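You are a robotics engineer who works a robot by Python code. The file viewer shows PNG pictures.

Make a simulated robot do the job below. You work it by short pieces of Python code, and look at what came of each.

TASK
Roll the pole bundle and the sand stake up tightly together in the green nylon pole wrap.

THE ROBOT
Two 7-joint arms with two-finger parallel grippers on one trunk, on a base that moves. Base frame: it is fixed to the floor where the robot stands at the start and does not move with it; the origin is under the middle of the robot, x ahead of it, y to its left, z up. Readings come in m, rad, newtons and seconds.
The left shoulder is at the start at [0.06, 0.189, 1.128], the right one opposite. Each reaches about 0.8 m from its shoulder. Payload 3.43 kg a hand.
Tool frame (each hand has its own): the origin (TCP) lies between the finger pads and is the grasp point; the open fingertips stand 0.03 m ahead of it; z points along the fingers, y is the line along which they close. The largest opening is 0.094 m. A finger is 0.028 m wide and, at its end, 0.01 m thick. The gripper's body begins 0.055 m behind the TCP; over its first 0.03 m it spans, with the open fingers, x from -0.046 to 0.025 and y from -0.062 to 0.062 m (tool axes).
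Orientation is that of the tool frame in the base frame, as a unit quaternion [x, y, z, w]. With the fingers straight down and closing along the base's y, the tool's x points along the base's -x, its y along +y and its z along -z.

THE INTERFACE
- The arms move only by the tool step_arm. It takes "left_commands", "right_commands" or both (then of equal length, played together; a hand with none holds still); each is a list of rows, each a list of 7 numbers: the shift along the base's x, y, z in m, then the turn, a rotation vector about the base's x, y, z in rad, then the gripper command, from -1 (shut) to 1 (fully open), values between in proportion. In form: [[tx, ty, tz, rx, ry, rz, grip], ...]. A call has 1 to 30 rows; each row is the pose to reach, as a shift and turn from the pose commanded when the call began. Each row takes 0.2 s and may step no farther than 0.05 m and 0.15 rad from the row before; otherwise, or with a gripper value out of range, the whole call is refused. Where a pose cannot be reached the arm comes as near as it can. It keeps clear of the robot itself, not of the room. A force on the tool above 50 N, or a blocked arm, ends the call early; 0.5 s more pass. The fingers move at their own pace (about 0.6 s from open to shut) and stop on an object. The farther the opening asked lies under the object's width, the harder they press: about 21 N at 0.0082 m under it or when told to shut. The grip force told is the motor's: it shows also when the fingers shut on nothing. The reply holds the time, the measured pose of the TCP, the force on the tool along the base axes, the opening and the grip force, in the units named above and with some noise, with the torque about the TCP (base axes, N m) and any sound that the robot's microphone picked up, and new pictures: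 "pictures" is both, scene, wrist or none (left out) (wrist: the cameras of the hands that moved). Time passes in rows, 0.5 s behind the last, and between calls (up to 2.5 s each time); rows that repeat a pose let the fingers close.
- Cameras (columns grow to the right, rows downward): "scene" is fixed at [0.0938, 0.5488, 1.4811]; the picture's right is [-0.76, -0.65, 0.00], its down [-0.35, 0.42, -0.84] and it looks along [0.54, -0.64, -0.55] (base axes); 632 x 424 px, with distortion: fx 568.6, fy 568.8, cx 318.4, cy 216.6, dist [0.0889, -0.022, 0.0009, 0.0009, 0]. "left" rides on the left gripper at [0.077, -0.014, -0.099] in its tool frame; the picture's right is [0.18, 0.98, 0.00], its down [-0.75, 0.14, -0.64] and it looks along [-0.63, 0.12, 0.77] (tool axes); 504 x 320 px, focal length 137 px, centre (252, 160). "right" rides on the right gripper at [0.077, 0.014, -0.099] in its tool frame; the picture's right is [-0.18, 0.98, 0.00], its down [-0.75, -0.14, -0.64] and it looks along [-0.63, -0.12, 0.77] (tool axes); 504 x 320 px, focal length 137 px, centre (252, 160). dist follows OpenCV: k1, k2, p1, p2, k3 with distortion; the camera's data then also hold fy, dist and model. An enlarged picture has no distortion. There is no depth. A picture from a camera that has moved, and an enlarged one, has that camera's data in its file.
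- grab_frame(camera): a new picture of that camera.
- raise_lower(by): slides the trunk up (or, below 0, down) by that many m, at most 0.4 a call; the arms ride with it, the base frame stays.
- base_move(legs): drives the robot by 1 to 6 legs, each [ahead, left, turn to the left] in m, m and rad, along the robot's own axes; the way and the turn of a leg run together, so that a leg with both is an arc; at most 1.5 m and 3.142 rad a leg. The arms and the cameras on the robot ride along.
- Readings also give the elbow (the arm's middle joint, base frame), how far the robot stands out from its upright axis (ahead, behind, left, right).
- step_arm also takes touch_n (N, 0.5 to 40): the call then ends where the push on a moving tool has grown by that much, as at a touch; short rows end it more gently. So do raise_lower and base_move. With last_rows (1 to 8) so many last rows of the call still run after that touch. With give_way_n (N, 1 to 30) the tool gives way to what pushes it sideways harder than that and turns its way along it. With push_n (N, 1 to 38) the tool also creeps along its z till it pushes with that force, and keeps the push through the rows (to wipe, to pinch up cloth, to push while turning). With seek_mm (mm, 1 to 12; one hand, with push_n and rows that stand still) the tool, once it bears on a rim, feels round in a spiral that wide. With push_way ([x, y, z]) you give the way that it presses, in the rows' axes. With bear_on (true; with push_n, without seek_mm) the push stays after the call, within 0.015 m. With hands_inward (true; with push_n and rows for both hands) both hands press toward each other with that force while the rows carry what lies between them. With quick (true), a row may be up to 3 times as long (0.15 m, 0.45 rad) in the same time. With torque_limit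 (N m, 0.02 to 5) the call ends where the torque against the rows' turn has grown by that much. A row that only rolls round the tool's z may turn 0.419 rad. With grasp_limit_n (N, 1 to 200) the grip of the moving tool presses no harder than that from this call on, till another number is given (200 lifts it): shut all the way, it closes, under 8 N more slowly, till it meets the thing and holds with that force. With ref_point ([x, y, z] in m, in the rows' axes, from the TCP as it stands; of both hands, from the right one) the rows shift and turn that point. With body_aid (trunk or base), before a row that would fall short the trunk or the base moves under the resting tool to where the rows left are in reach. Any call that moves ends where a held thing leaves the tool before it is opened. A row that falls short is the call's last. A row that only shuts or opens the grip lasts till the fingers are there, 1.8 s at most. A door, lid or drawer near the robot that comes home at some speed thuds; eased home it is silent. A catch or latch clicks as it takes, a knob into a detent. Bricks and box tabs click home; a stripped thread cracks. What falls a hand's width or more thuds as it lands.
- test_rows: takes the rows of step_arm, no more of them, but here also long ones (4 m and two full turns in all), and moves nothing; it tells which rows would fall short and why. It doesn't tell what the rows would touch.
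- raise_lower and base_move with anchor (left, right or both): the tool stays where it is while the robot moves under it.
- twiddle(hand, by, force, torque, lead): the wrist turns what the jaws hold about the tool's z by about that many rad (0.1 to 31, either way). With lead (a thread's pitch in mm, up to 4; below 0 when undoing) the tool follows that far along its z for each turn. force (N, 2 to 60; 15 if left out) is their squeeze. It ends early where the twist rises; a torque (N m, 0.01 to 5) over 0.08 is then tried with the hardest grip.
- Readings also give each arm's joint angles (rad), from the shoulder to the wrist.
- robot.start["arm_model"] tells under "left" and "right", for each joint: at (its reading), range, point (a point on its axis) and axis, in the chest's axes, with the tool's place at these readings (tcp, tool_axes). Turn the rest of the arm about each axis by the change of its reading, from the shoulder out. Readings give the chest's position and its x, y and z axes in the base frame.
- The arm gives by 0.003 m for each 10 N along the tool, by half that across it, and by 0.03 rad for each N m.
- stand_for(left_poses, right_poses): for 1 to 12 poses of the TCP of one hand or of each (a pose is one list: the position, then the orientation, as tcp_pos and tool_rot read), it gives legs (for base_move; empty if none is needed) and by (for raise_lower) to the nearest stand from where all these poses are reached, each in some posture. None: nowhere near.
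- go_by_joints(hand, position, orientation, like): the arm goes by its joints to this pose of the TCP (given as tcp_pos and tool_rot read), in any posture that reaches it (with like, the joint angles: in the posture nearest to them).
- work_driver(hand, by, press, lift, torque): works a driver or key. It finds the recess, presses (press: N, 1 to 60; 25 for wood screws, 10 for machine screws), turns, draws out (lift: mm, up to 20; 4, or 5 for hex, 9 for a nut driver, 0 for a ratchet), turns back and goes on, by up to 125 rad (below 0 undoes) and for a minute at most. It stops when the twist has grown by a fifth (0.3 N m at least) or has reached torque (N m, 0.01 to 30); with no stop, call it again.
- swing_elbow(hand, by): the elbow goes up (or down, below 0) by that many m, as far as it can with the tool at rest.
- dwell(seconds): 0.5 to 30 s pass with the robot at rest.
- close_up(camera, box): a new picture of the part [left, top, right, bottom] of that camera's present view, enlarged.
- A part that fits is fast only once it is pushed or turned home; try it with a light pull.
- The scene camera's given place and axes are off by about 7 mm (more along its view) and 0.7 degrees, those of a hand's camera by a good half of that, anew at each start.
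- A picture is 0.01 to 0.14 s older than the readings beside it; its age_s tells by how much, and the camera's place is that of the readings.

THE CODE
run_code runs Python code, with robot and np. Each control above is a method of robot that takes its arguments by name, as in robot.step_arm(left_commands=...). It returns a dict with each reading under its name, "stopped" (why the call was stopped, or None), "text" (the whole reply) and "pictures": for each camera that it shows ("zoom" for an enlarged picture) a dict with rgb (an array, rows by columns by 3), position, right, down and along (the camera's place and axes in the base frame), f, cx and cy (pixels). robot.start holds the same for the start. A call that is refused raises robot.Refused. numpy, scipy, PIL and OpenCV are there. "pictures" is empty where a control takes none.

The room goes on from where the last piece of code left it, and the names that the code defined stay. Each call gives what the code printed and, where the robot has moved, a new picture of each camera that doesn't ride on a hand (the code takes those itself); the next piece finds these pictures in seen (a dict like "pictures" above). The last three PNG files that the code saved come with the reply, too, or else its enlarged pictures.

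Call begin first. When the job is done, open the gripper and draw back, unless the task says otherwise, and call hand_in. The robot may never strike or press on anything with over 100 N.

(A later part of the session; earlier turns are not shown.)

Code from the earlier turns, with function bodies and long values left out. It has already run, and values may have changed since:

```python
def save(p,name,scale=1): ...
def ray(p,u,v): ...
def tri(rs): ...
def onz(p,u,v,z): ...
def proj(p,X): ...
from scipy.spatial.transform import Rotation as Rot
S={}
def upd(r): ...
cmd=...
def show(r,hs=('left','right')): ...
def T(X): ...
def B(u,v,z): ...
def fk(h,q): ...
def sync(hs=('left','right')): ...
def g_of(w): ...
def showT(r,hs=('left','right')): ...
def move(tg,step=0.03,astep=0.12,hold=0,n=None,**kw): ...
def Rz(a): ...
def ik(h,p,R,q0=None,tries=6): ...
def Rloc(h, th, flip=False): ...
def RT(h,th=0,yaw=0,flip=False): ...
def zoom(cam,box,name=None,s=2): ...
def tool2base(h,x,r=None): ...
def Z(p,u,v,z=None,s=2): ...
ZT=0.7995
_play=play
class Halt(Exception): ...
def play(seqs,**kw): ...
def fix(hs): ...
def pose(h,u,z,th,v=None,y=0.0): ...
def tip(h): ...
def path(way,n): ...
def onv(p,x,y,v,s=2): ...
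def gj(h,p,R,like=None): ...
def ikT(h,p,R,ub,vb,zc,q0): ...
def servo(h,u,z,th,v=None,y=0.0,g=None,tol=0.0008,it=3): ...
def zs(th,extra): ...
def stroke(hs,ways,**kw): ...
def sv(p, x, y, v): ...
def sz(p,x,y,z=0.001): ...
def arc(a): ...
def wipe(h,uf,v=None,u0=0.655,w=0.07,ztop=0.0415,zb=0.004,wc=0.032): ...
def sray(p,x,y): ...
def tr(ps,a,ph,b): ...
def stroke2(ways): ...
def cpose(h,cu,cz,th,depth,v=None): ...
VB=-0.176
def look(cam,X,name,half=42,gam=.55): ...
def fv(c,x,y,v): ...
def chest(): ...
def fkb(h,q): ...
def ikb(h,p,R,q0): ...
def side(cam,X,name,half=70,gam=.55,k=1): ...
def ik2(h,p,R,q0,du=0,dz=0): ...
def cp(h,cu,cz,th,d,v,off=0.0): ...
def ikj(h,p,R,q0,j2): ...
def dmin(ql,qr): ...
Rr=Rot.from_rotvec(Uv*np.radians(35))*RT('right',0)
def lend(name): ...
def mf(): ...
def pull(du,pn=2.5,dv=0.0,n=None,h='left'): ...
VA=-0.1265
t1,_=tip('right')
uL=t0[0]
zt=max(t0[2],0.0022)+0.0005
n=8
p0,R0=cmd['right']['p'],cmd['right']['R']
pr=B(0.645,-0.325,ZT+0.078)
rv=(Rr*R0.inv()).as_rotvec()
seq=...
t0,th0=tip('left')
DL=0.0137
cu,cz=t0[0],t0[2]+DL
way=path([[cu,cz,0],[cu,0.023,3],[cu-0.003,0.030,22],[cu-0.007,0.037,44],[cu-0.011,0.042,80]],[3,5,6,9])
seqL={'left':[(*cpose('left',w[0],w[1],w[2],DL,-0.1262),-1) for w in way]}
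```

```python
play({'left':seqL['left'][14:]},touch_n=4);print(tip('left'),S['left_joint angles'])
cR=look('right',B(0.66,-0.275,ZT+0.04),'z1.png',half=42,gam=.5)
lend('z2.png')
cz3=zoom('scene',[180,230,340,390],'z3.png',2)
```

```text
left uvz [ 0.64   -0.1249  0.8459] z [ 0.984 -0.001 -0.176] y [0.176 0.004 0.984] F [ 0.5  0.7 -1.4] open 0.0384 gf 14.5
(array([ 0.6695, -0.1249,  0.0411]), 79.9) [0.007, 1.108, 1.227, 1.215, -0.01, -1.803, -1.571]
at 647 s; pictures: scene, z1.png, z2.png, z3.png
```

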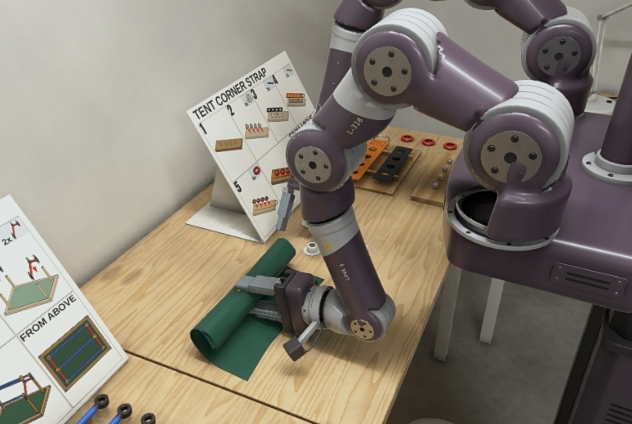

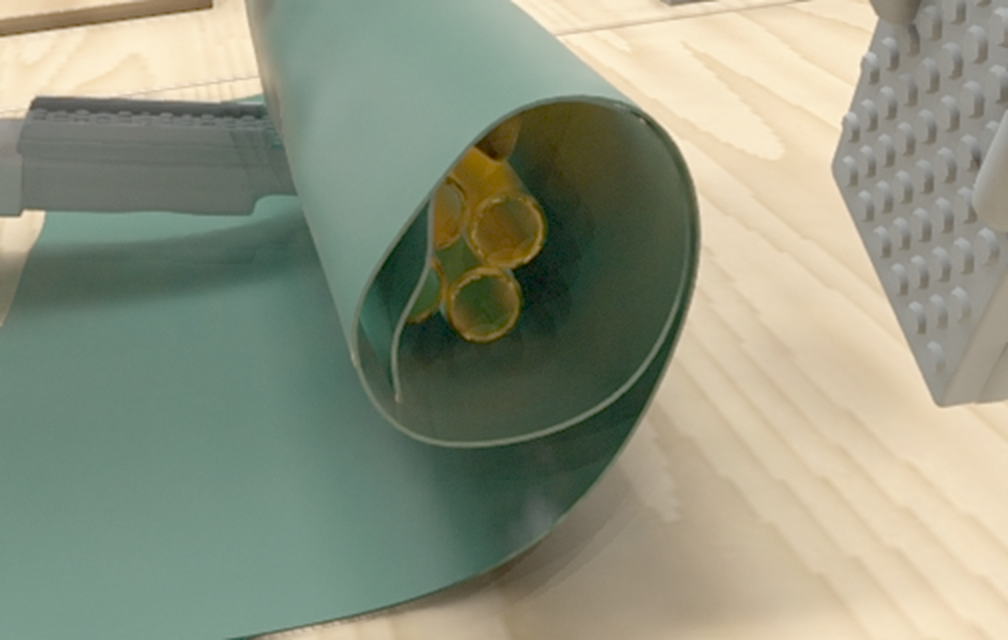

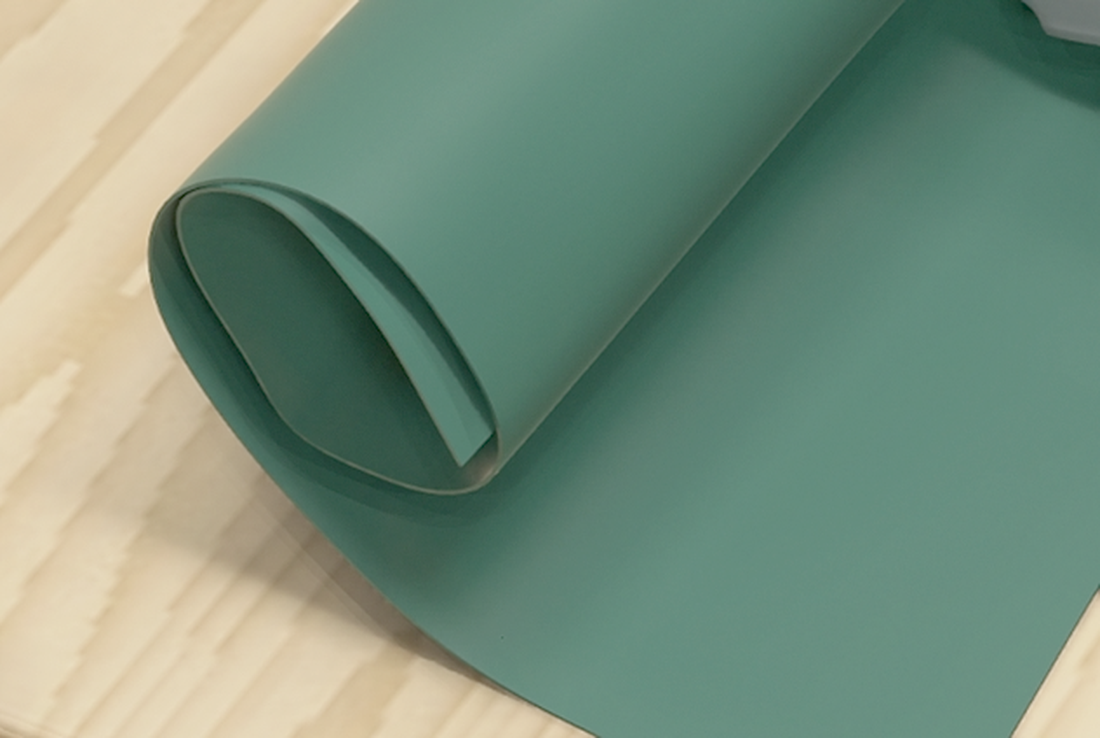

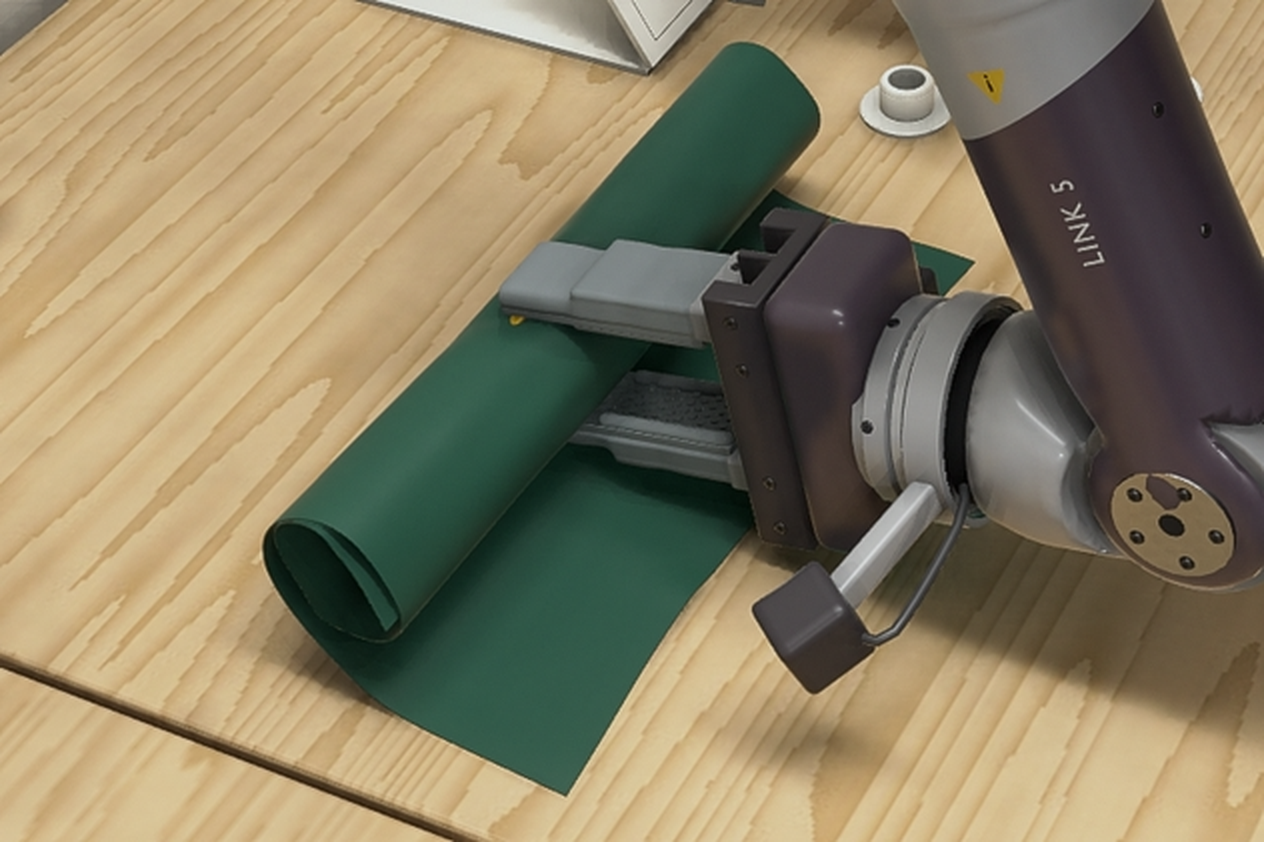

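```python
print([onv(cR,1008-x,640-y,-0.259) for x,y in [(508,229),(484,304),(428,215),(405,290)]])
g60=g_of(0.060)
cu,cz=0.657,0.0430
n=9;p0,R0=cmd['right']['p'],cmd['right']['R'];p1,R1=pose('right',0.66,0.10,-3,v=-0.22);rv=(R1*R0.inv()).as_rotvec()
s1=[(p0+(p1-p0)*min(1,(i+1)/4)*np.array([0,0,1])+(p1-p0)*(i+1)/n*np.array([1,1,0]),Rot.from_rotvec(rv*(i+1)/n)*R0,g60) for i in range(n)]
way=path([[0.66,0.10,-3,-0.22],[cu+0.05*np.sin(np.radians(10)),cz+0.05*np.cos(np.radians(10)),-10,VB]],[4])
s2=[(*pose('right',w[0],w[1],w[2],v=w[3]),g60) for w in way]
_play({'right':s1+s2},test=True)
play({'right':s1+s2});print(S['right_joint angles'],dmin(np.array(S['left_joint angles']),np.array(S['right_joint angles'])),tip('right'))
fix(['right'])
move({'right':(*cp('right',cu,cz,-10,0.002,VB,0.002),g60)},step=.006,touch_n=3);print(tip('right'),S['right_joint angles'])
c=look('right',B(0.658,-0.20,ZT+0.04),'z1.png',half=70)
zoom('scene',[180,230,340,390],'z3.png',2)
```

```text
[array([0.6654, 0.044 ]), array([0.6615, 0.0345]), array([0.6556, 0.0474]), array([0.6517, 0.038 ])]
every row is in reach
right uvz [ 0.6679 -0.1769  0.9197] z [-0.167 -0.002 -0.986] y [-0.986 -0.001  0.167] F [ 1.4  0.3 -0.5] open 0.0602 gf 0.0
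[-0.658, 1.251, -0.075, 1.141, 0.122, 0.958, -0.99] 0.16987573239335887 (array([ 0.6629, -0.177 ,  0.0906]), -9.6)
right uvz [ 0.664  -0.1775  0.8703] z [-0.176 -0.006 -0.984] y [-0.984 -0.001  0.176] F [-0.5  0.4  0.6] open 0.0602 gf 0.0
(array([ 0.6587, -0.1777,  0.0413]), -10.1) [-0.663, 1.367, -0.056, 1.056, 0.129, 0.92, -0.993]
at 654 s; pictures: scene, z1.png, z3.png
```

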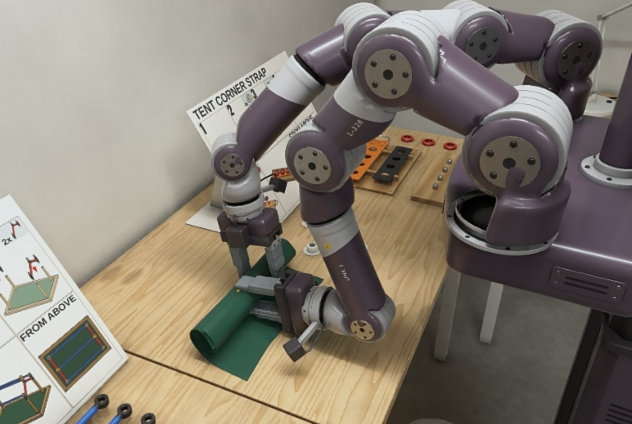

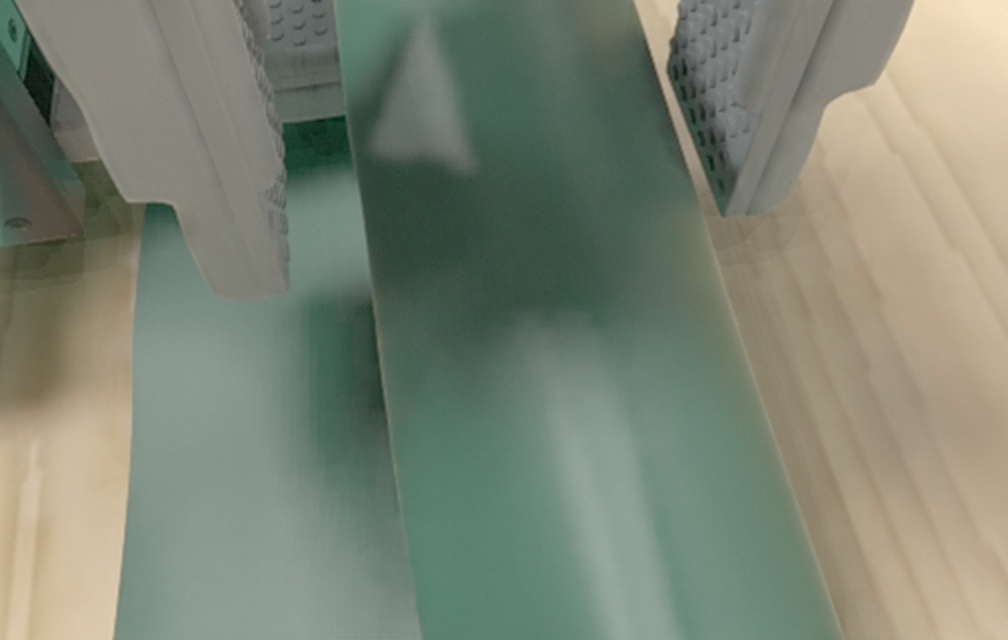

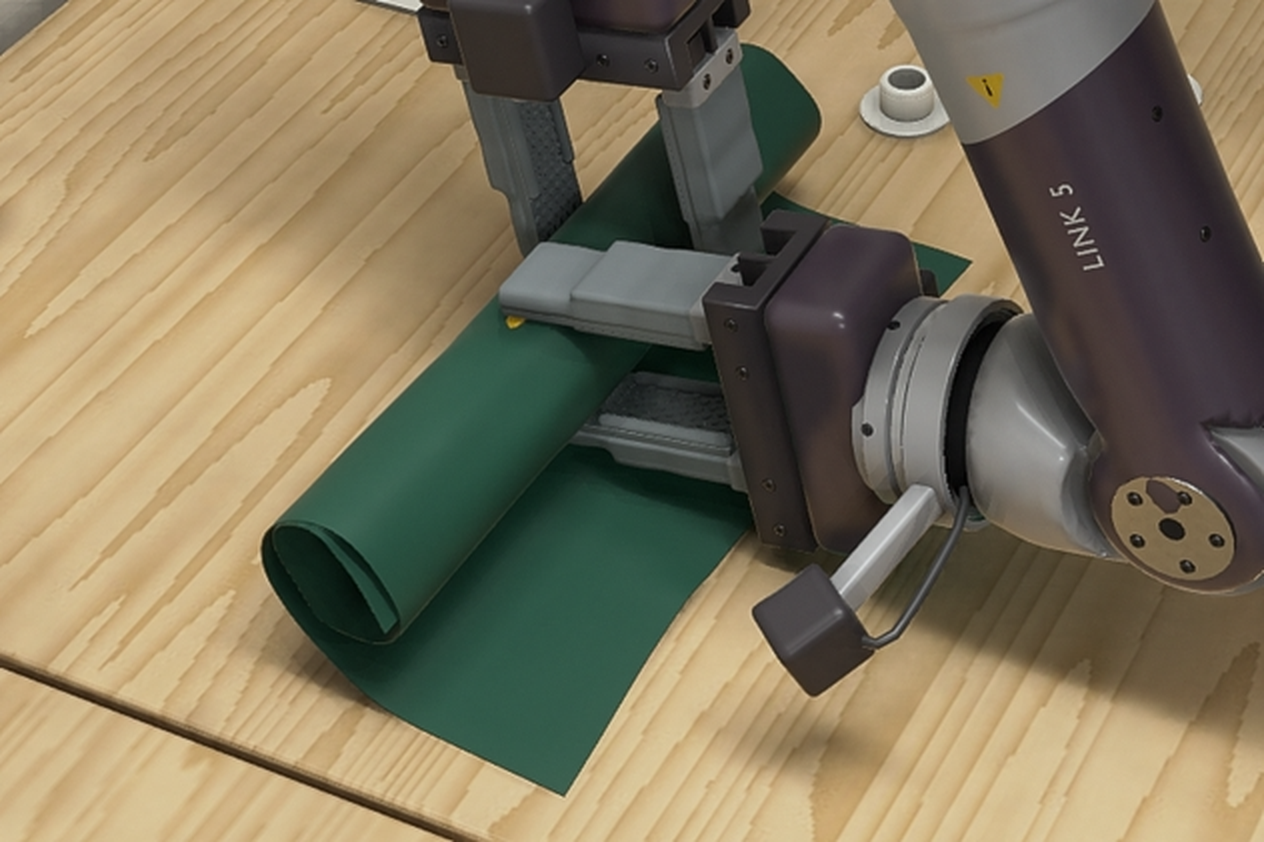

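```python
play({'right':[(*cp('right',cu,cz,-10,0.002,VB,0.002*(w-.038)/.02),g_of(w)) for w in (.056,.051,.046,.042,.038,.038)]});mf()
move({'right':(*cp('right',cu,cz,-10,0.024,VB),g_of(.038))},step=.003,hold=1);print(tip('right'));mf()
c=look('right',B(0.658,-0.20,ZT+0.04),'z1.png',half=70)
move({'right':(None,None,-1)},hold=5,grasp_limit_n=9);mf()
c=look('right',B(0.658,-0.20,ZT+0.04),'z2.png',half=70)
lend('z3.png')
```

```text
right uvz [ 0.662  -0.1759  0.8702] z [-0.175  0.002 -0.985] y [-0.985 -0.     0.175] F [2.9 0.3 0.2] open 0.0383 gf 1.2
FL [-2.53  0.13 -0.73] FR [2.69 0.13 0.06] open 0.0384 0.0383 gf 14.3 1.7
right uvz [ 0.6589 -0.1762  0.8494] z [-0.175  0.002 -0.985] y [-0.985 -0.     0.175] F [ 3.  -0.3  2.2] open 0.0385 gf 1.3
(array([ 0.6536, -0.1761,  0.0204]), -10.1)
FL [-3.06  0.46 -2.12] FR [ 3.1  -0.38  1.51] open 0.0383 0.0385 gf 14.2 1.0
right uvz [ 0.6587 -0.1759  0.8491] z [-0.178  0.001 -0.984] y [-0.984  0.006  0.178] F [ 4.  -0.6  1.2] open 0.0354 gf 7.5
FL [-4.76  0.16 -1.63] FR [ 4.7  -0.37  0.63] open 0.0385 0.035 gf 14.5 7.8
at 663 s; pictures: scene, z1.png, z2.png, z3.png
```

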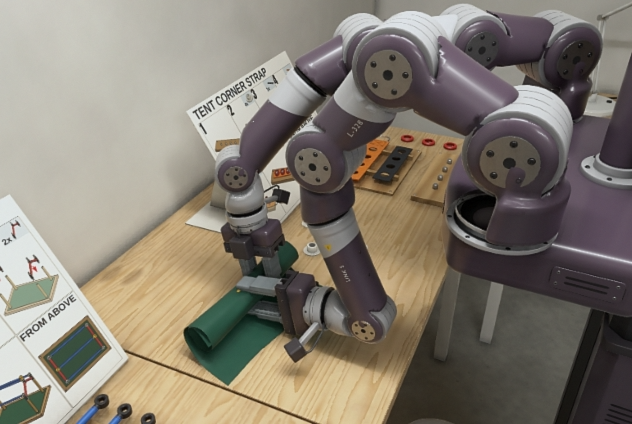

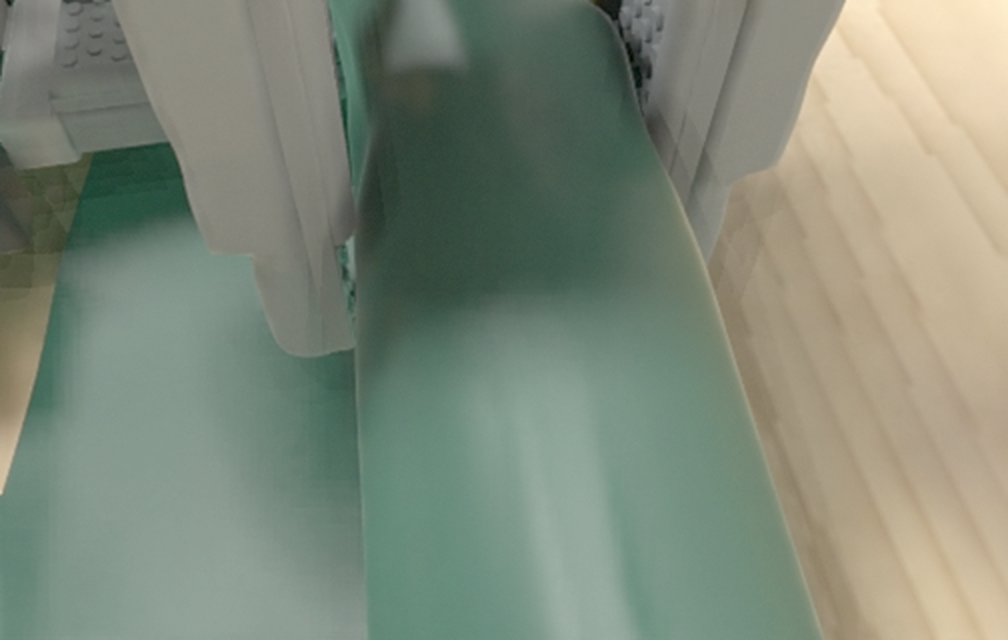

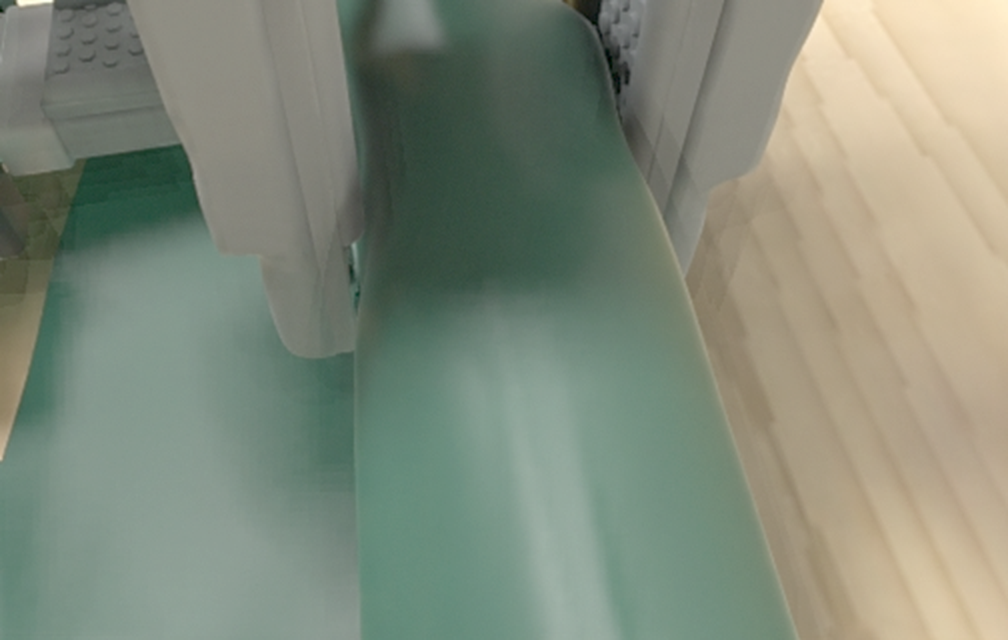

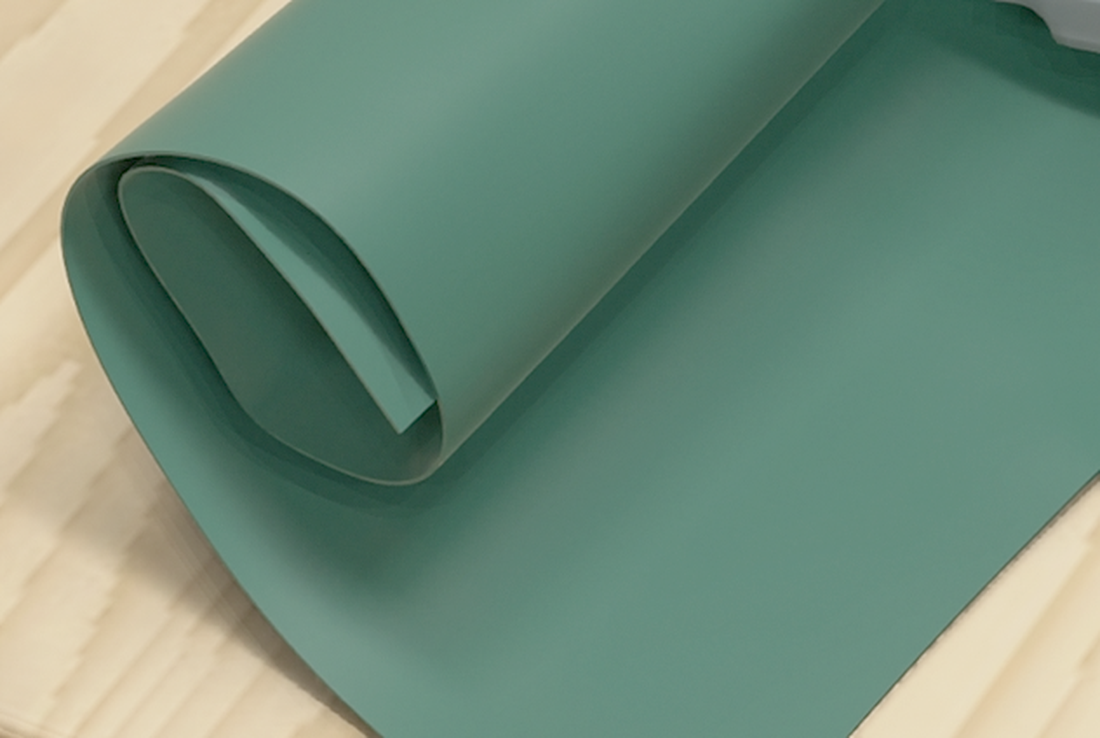

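```python
move({'right':(*cp('right',cu,cz+0.001,-10,0.024,VB,0.002),-1)},n=2,hold=2);mf()
move({'right':(*cp('right',cu,cz+0.001,-10,0.024,VB,0.004),-1)},n=2,hold=2);mf();print(tip('right'))
lend('z1.png')
c=look('right',B(0.658,-0.20,ZT+0.04),'z2.png',half=70)
zoom('scene',[180,230,340,390],'z3.png',2)
```

```text
right uvz [ 0.6599 -0.1766  0.8498] z [-0.18   0.004 -0.984] y [-0.984  0.005  0.18 ] F [ 3.4 -0.2  0.6] open 0.0337 gf 8.0
FL [-3.16 -0.71 -1.72] FR [3.18 0.76 0.17] open 0.0386 0.0334 gf 14.3 7.3
right uvz [ 0.6612 -0.1762  0.8505] z [-0.177  0.003 -0.984] y [-0.984  0.003  0.177] F [2.9 0.6 0.9] open 0.0326 gf 8.2
FL [-2.11 -0.15 -1.34] FR [ 2.14 -0.08  0.25] open 0.0386 0.0325 gf 14.7 7.5
(array([ 0.6559, -0.1761,  0.0215]), -10.2)
at 666 s; pictures: scene, z1.png, z2.png, z3.png
```

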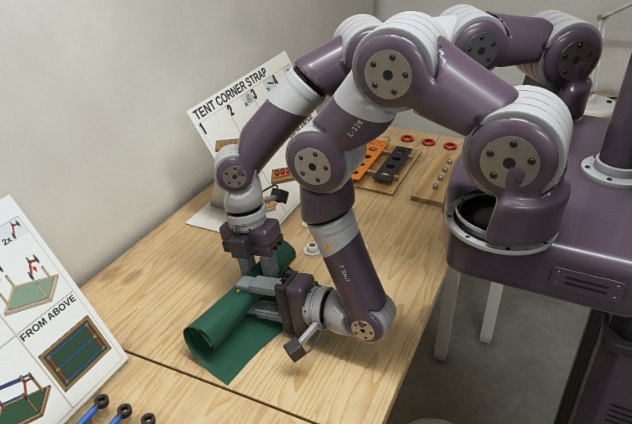

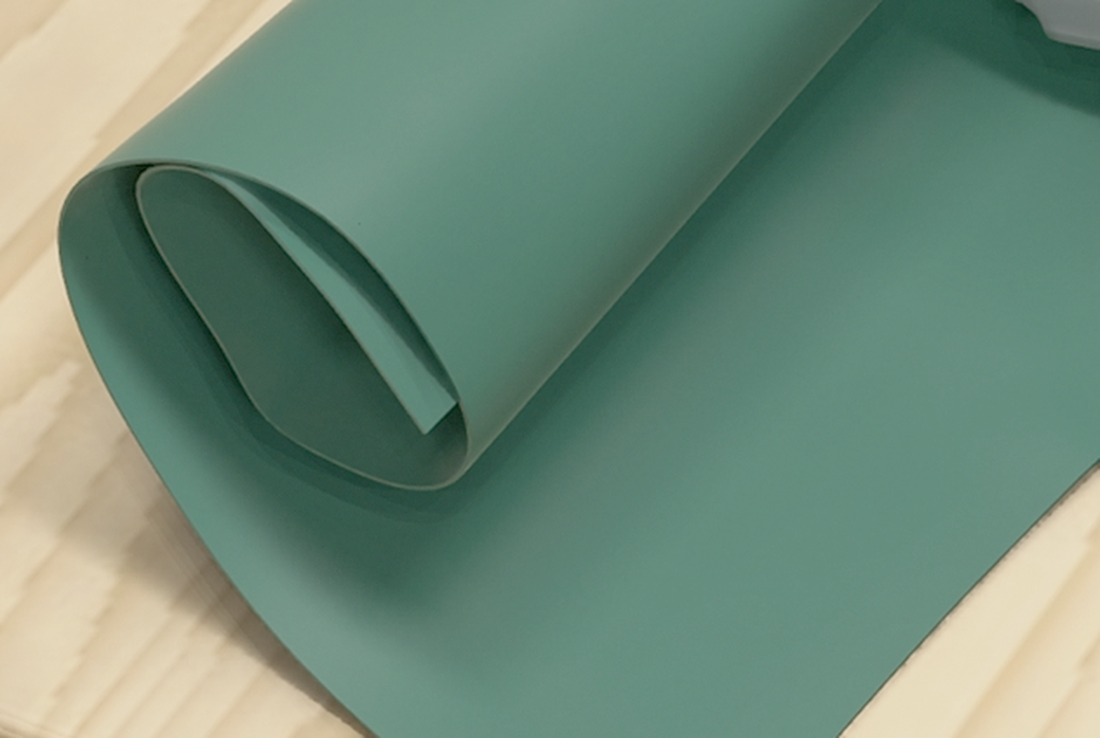

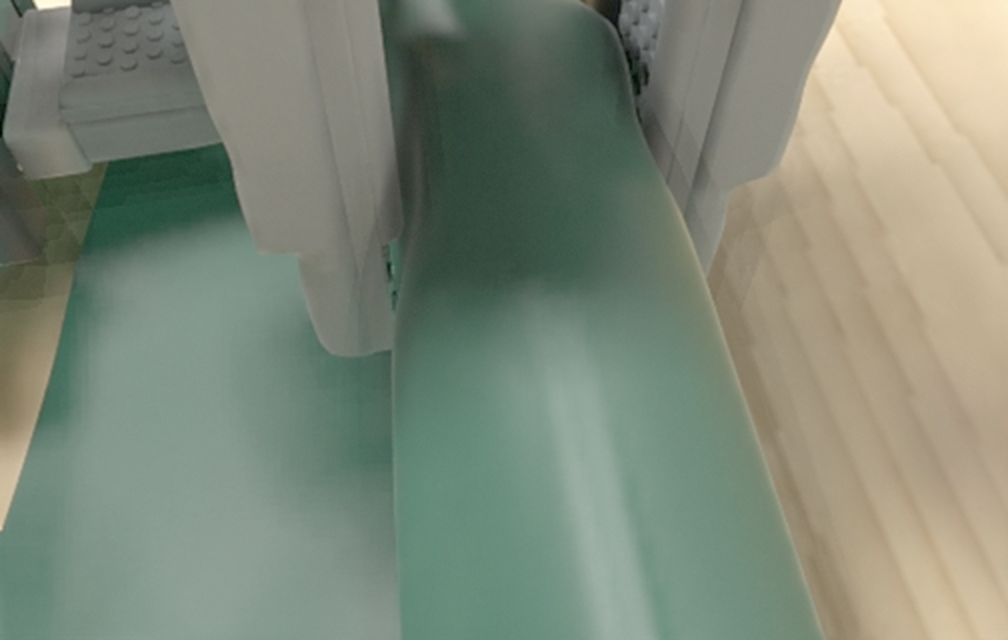

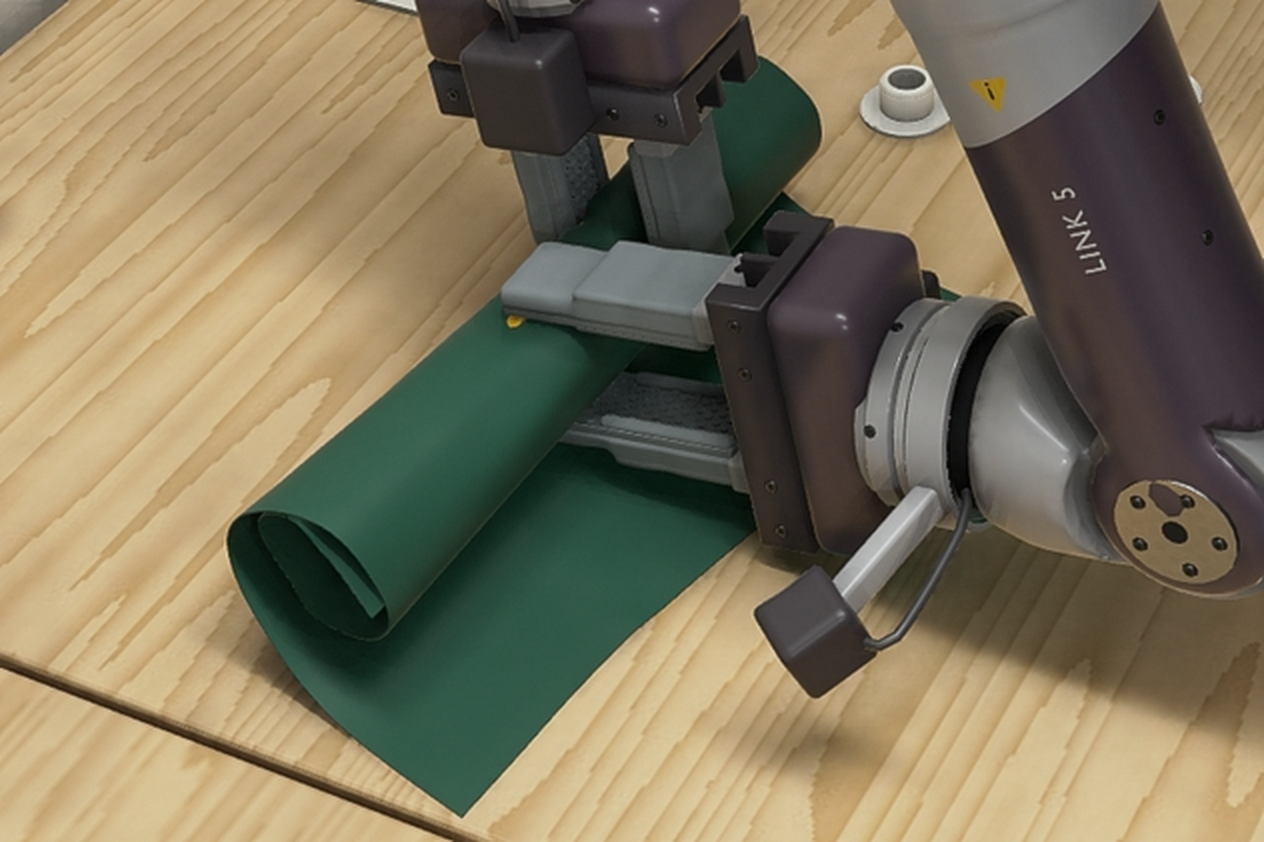

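```python
move({'right':(*cp('right',cu,cz,-10,0.024,VB,0.003),g_of(.038))},n=2,hold=3);mf()
lend('z1.png')
move({'right':(*cp('right',cu,cz,-10,0.014,VB,0.003),g_of(.038))},step=.002,hold=1);mf()
zoom('scene',[180,230,340,390],'z3.png',2)
```

```text
right uvz [ 0.66   -0.1766  0.8492] z [-0.174 -0.005 -0.985] y [-0.985  0.002  0.174] F [ 1.7 -0.2 -0.4] open 0.038 gf 1.5
FL [-0.76  0.37 -0.99] FR [ 1.04 -0.15 -0.11] open 0.0384 0.038 gf 14.6 0.0
right uvz [ 0.6627 -0.1771  0.8587] z [-0.174 -0.005 -0.985] y [-0.985  0.002  0.174] F [ 0.1  0.4 -0.2] open 0.0377 gf 0.1
FL [-0.35  0.09 -1.05] FR [ 0.36 -0.27 -0.17] open 0.0384 0.0377 gf 14.7 0.9
at 670 s; pictures: scene, z1.png, z3.png
```

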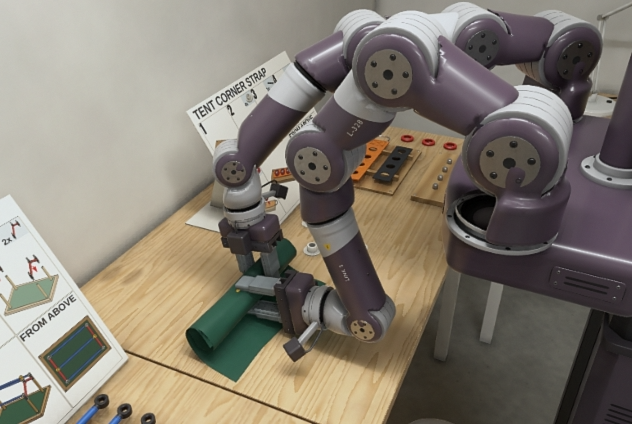

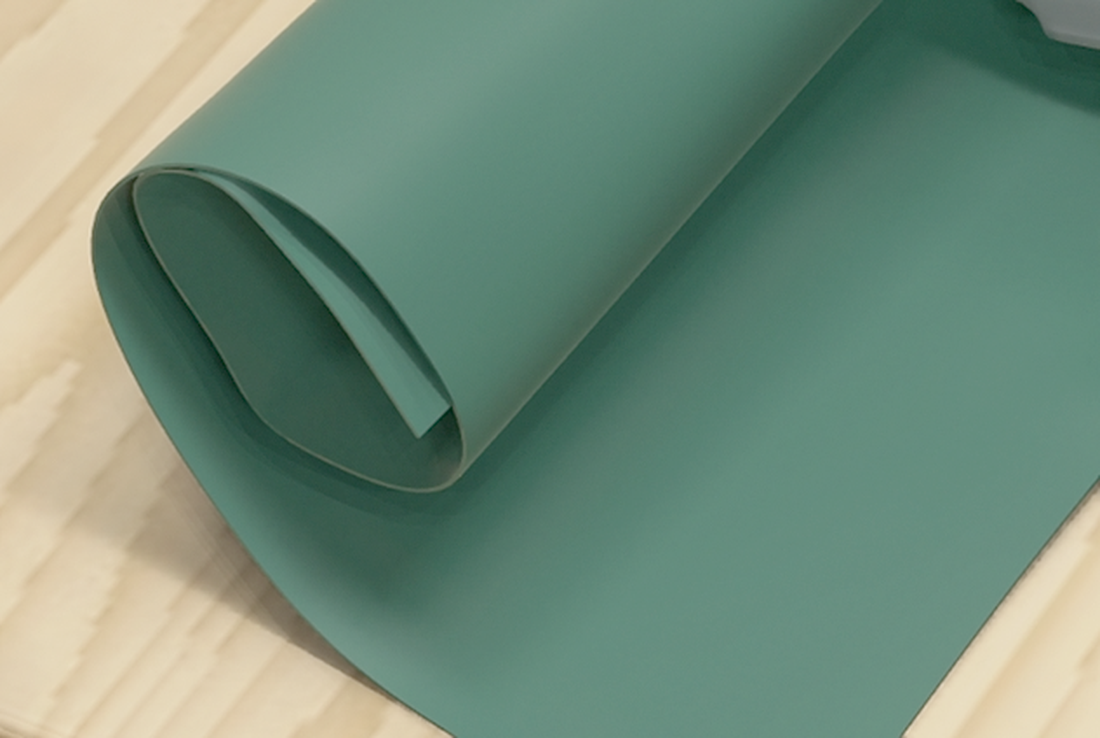

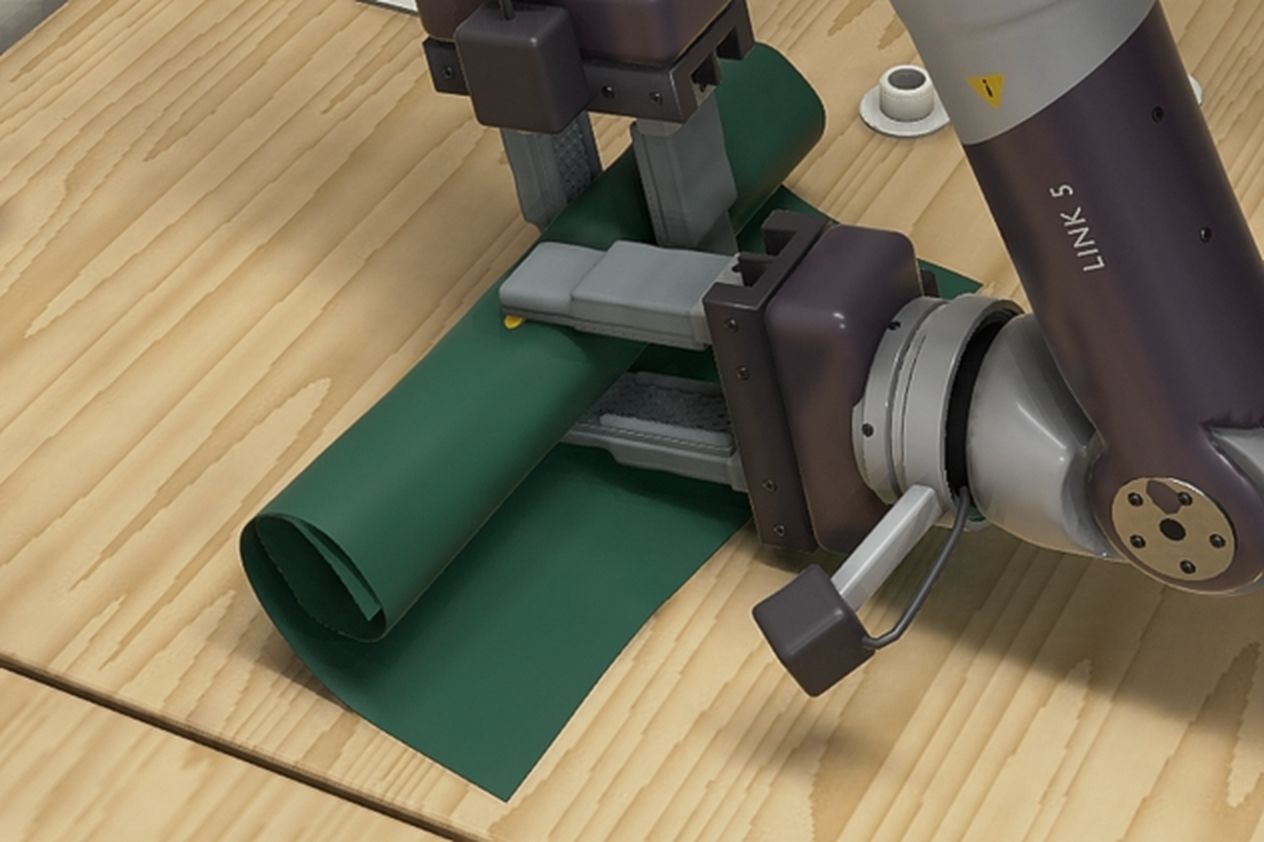

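```python
move({'right':(*cp('right',cu,cz,-10,0.012,VB,0.004),g_of(.038))},step=.002,hold=1,quiet=True)
move({'right':(*cp('right',cu,cz,-10,0.012,VB,0.005),g_of(.056))},n=3,hold=2,quiet=True)
zoom('scene',[180,230,340,390],'z1.png',2)
move({'right':(*cp('right',cu,cz,-10,0.026,VB,0.005),g_of(.056))},step=.003,hold=1,quiet=True)
play({'right':[(*cp('right',cu,cz,-10,d,VB,0.0048),g_of(w)) for w,d in ((.051,.026),(.046,.0255),(.042,.025),(.038,.0245),(.035,.024),(.035,.024))]});mf()
move({'right':(None,None,-1)},hold=4,grasp_limit_n=9);mf();print(tip('right'))
lend('z2.png')
zoom('scene',[180,230,340,390],'z3.png',2)
```

```text
right uvz [ 0.6634 -0.178   0.8484] z [-0.179 -0.001 -0.984] y [-0.984  0.003  0.179] F [-0.3  0.2 -0.7] open 0.0348 gf 0.6
FL [ 0.69 -0.52 -0.53] FR [-0.6  -0.03 -0.54] open 0.0384 0.0348 gf 14.2 0.2
right uvz [ 0.6632 -0.178   0.8482] z [-0.179  0.002 -0.984] y [-0.984  0.003  0.179] F [ 1.1  1.  -0.4] open 0.0324 gf 7.4
FL [-1.09 -0.91  0.02] FR [ 1.3   0.27 -0.36] open 0.0385 0.0324 gf 14.7 7.2
(array([ 0.6579, -0.1779,  0.0192]), -10.2)
at 679 s; pictures: scene, z1.png, z2.png, z3.png
```

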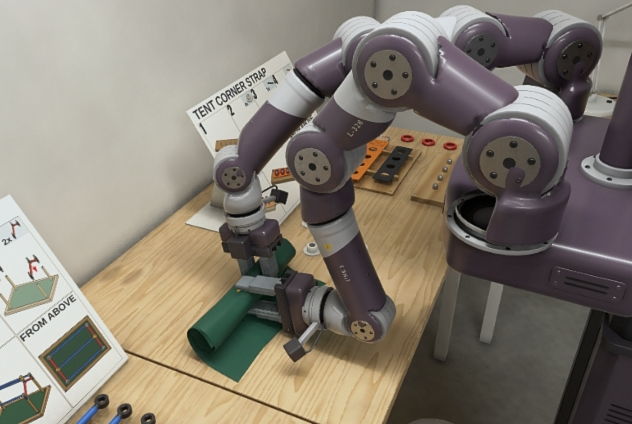

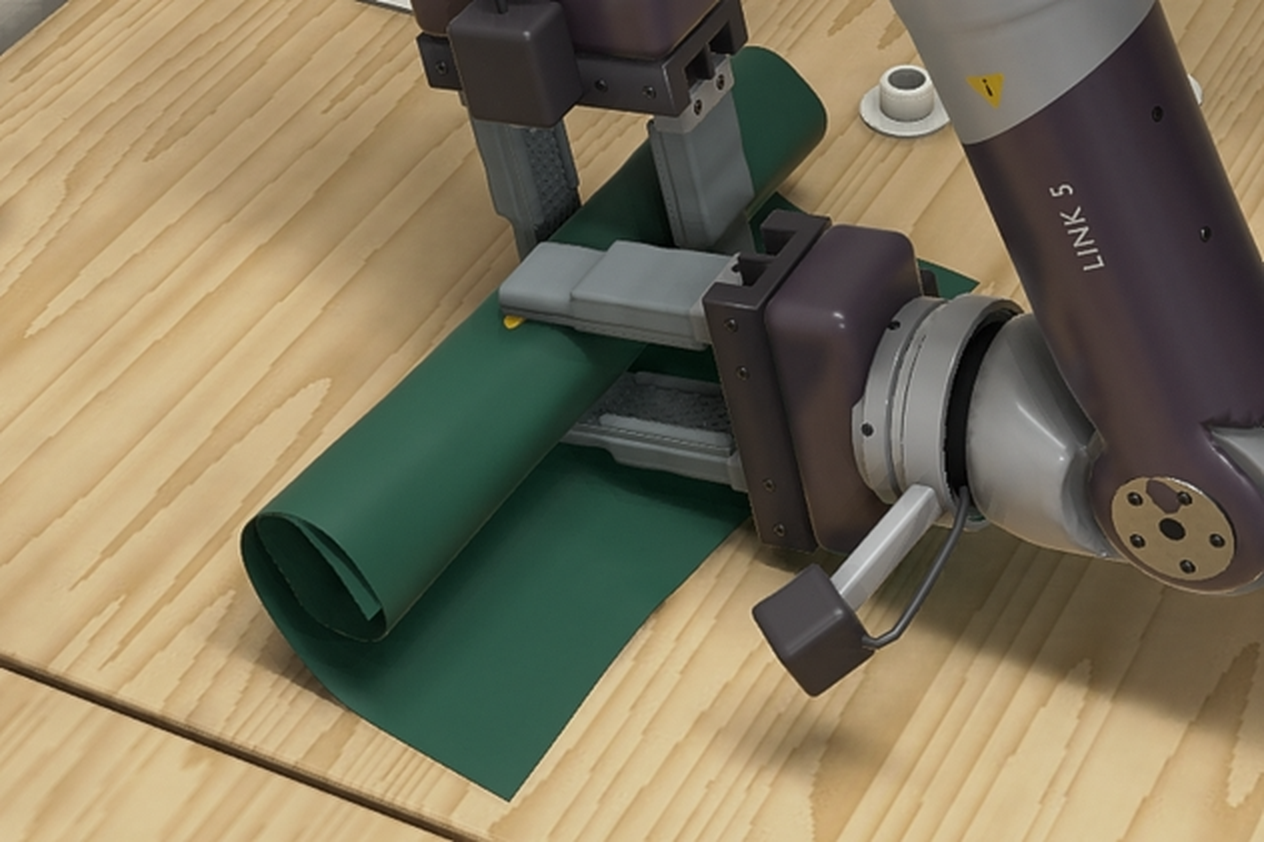

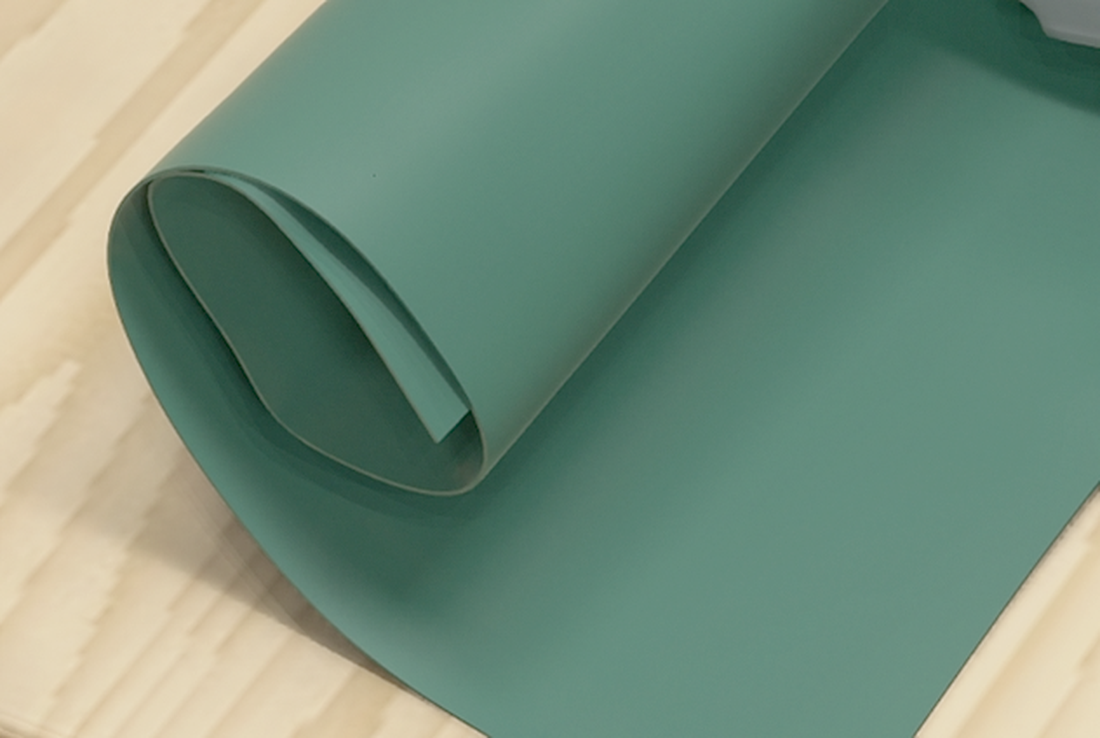

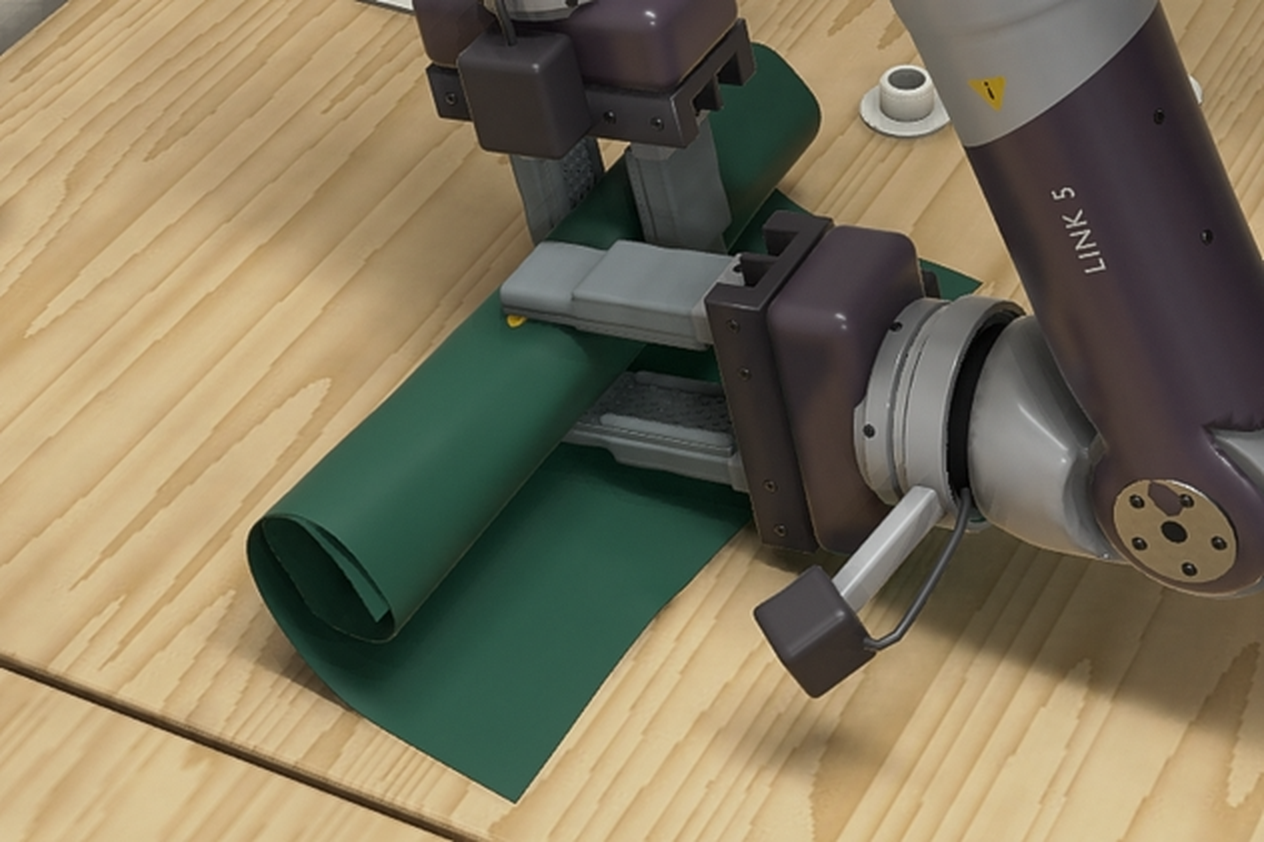

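```python
move({'right':(*cp('right',cu,cz,-10,0.024,VB,0.0053),-1)},hold=3,grasp_limit_n=16)
fix(['left']);t0,th0=tip('left');print(t0)
play({'left':[(*pose('left',t0[0]+0.0002*k,t0[2]+0.0010*k,80,v=t0[1]),g_of(0.040+0.004*k)) for k in (1,2,3,4,4)]},quiet=True);mf()
lend('z1.png')
z0=t0[2]+0.004;g56=g_of(0.056)
way=path([[t0[0],z0,80,t0[1]],[0.630,z0+0.006,80,-0.120],[0.614,z0+0.012,78,-0.09],[0.605,0.10,70,-0.05],[0.62,0.16,60,-0.01]],[8,4,4,3])
seq={'left':[(*pose('left',w[0],w[1],w[2],v=w[3]),g56) for w in way]}
_play(seq,test=True)
play({'left':seq['left'][:12]},touch_n=3)
if not S['stopped']: play({'left':seq['left'][12:]})
print(S['left_joint angles']);mf()
lend('z2.png');zoom('scene',[180,230,340,390],'z3.png',2)
```

```text
right uvz [ 0.663  -0.1778  0.8481] z [-0.177 -0.004 -0.984] y [-0.984  0.     0.177] F [-0.4 -0.9  0.3] open 0.0282 gf 14.5
[ 0.6695 -0.1247  0.0402]
FL [-0.33  0.04 -0.14] FR [-0.15 -0.12 -0.12] open 0.0562 0.0268 gf 0.1 14.5
every row is in reach
left uvz [ 0.5835 -0.0905  0.863 ] z [ 0.979  0.003 -0.203] y [ 0.203 -0.009  0.979] F [ 0.  -0.3 -0.3] open 0.0561 gf 0.0
left uvz [ 0.5935 -0.0093  0.9742] z [ 0.863  0.003 -0.505] y [ 0.505 -0.007  0.863] F [ 0.5 -0.   0.7] open 0.0561 gf 0.1
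[0.698, 0.25, 1.187, 1.916, -0.634, -1.21, -1.724]
FL [-0.2   0.28 -0.01] FR [ 0.37 -0.16 -0.28] open 0.0561 0.0268 gf 0.0 14.0
at 690 s; pictures: scene, z1.png, z2.png, z3.png
```

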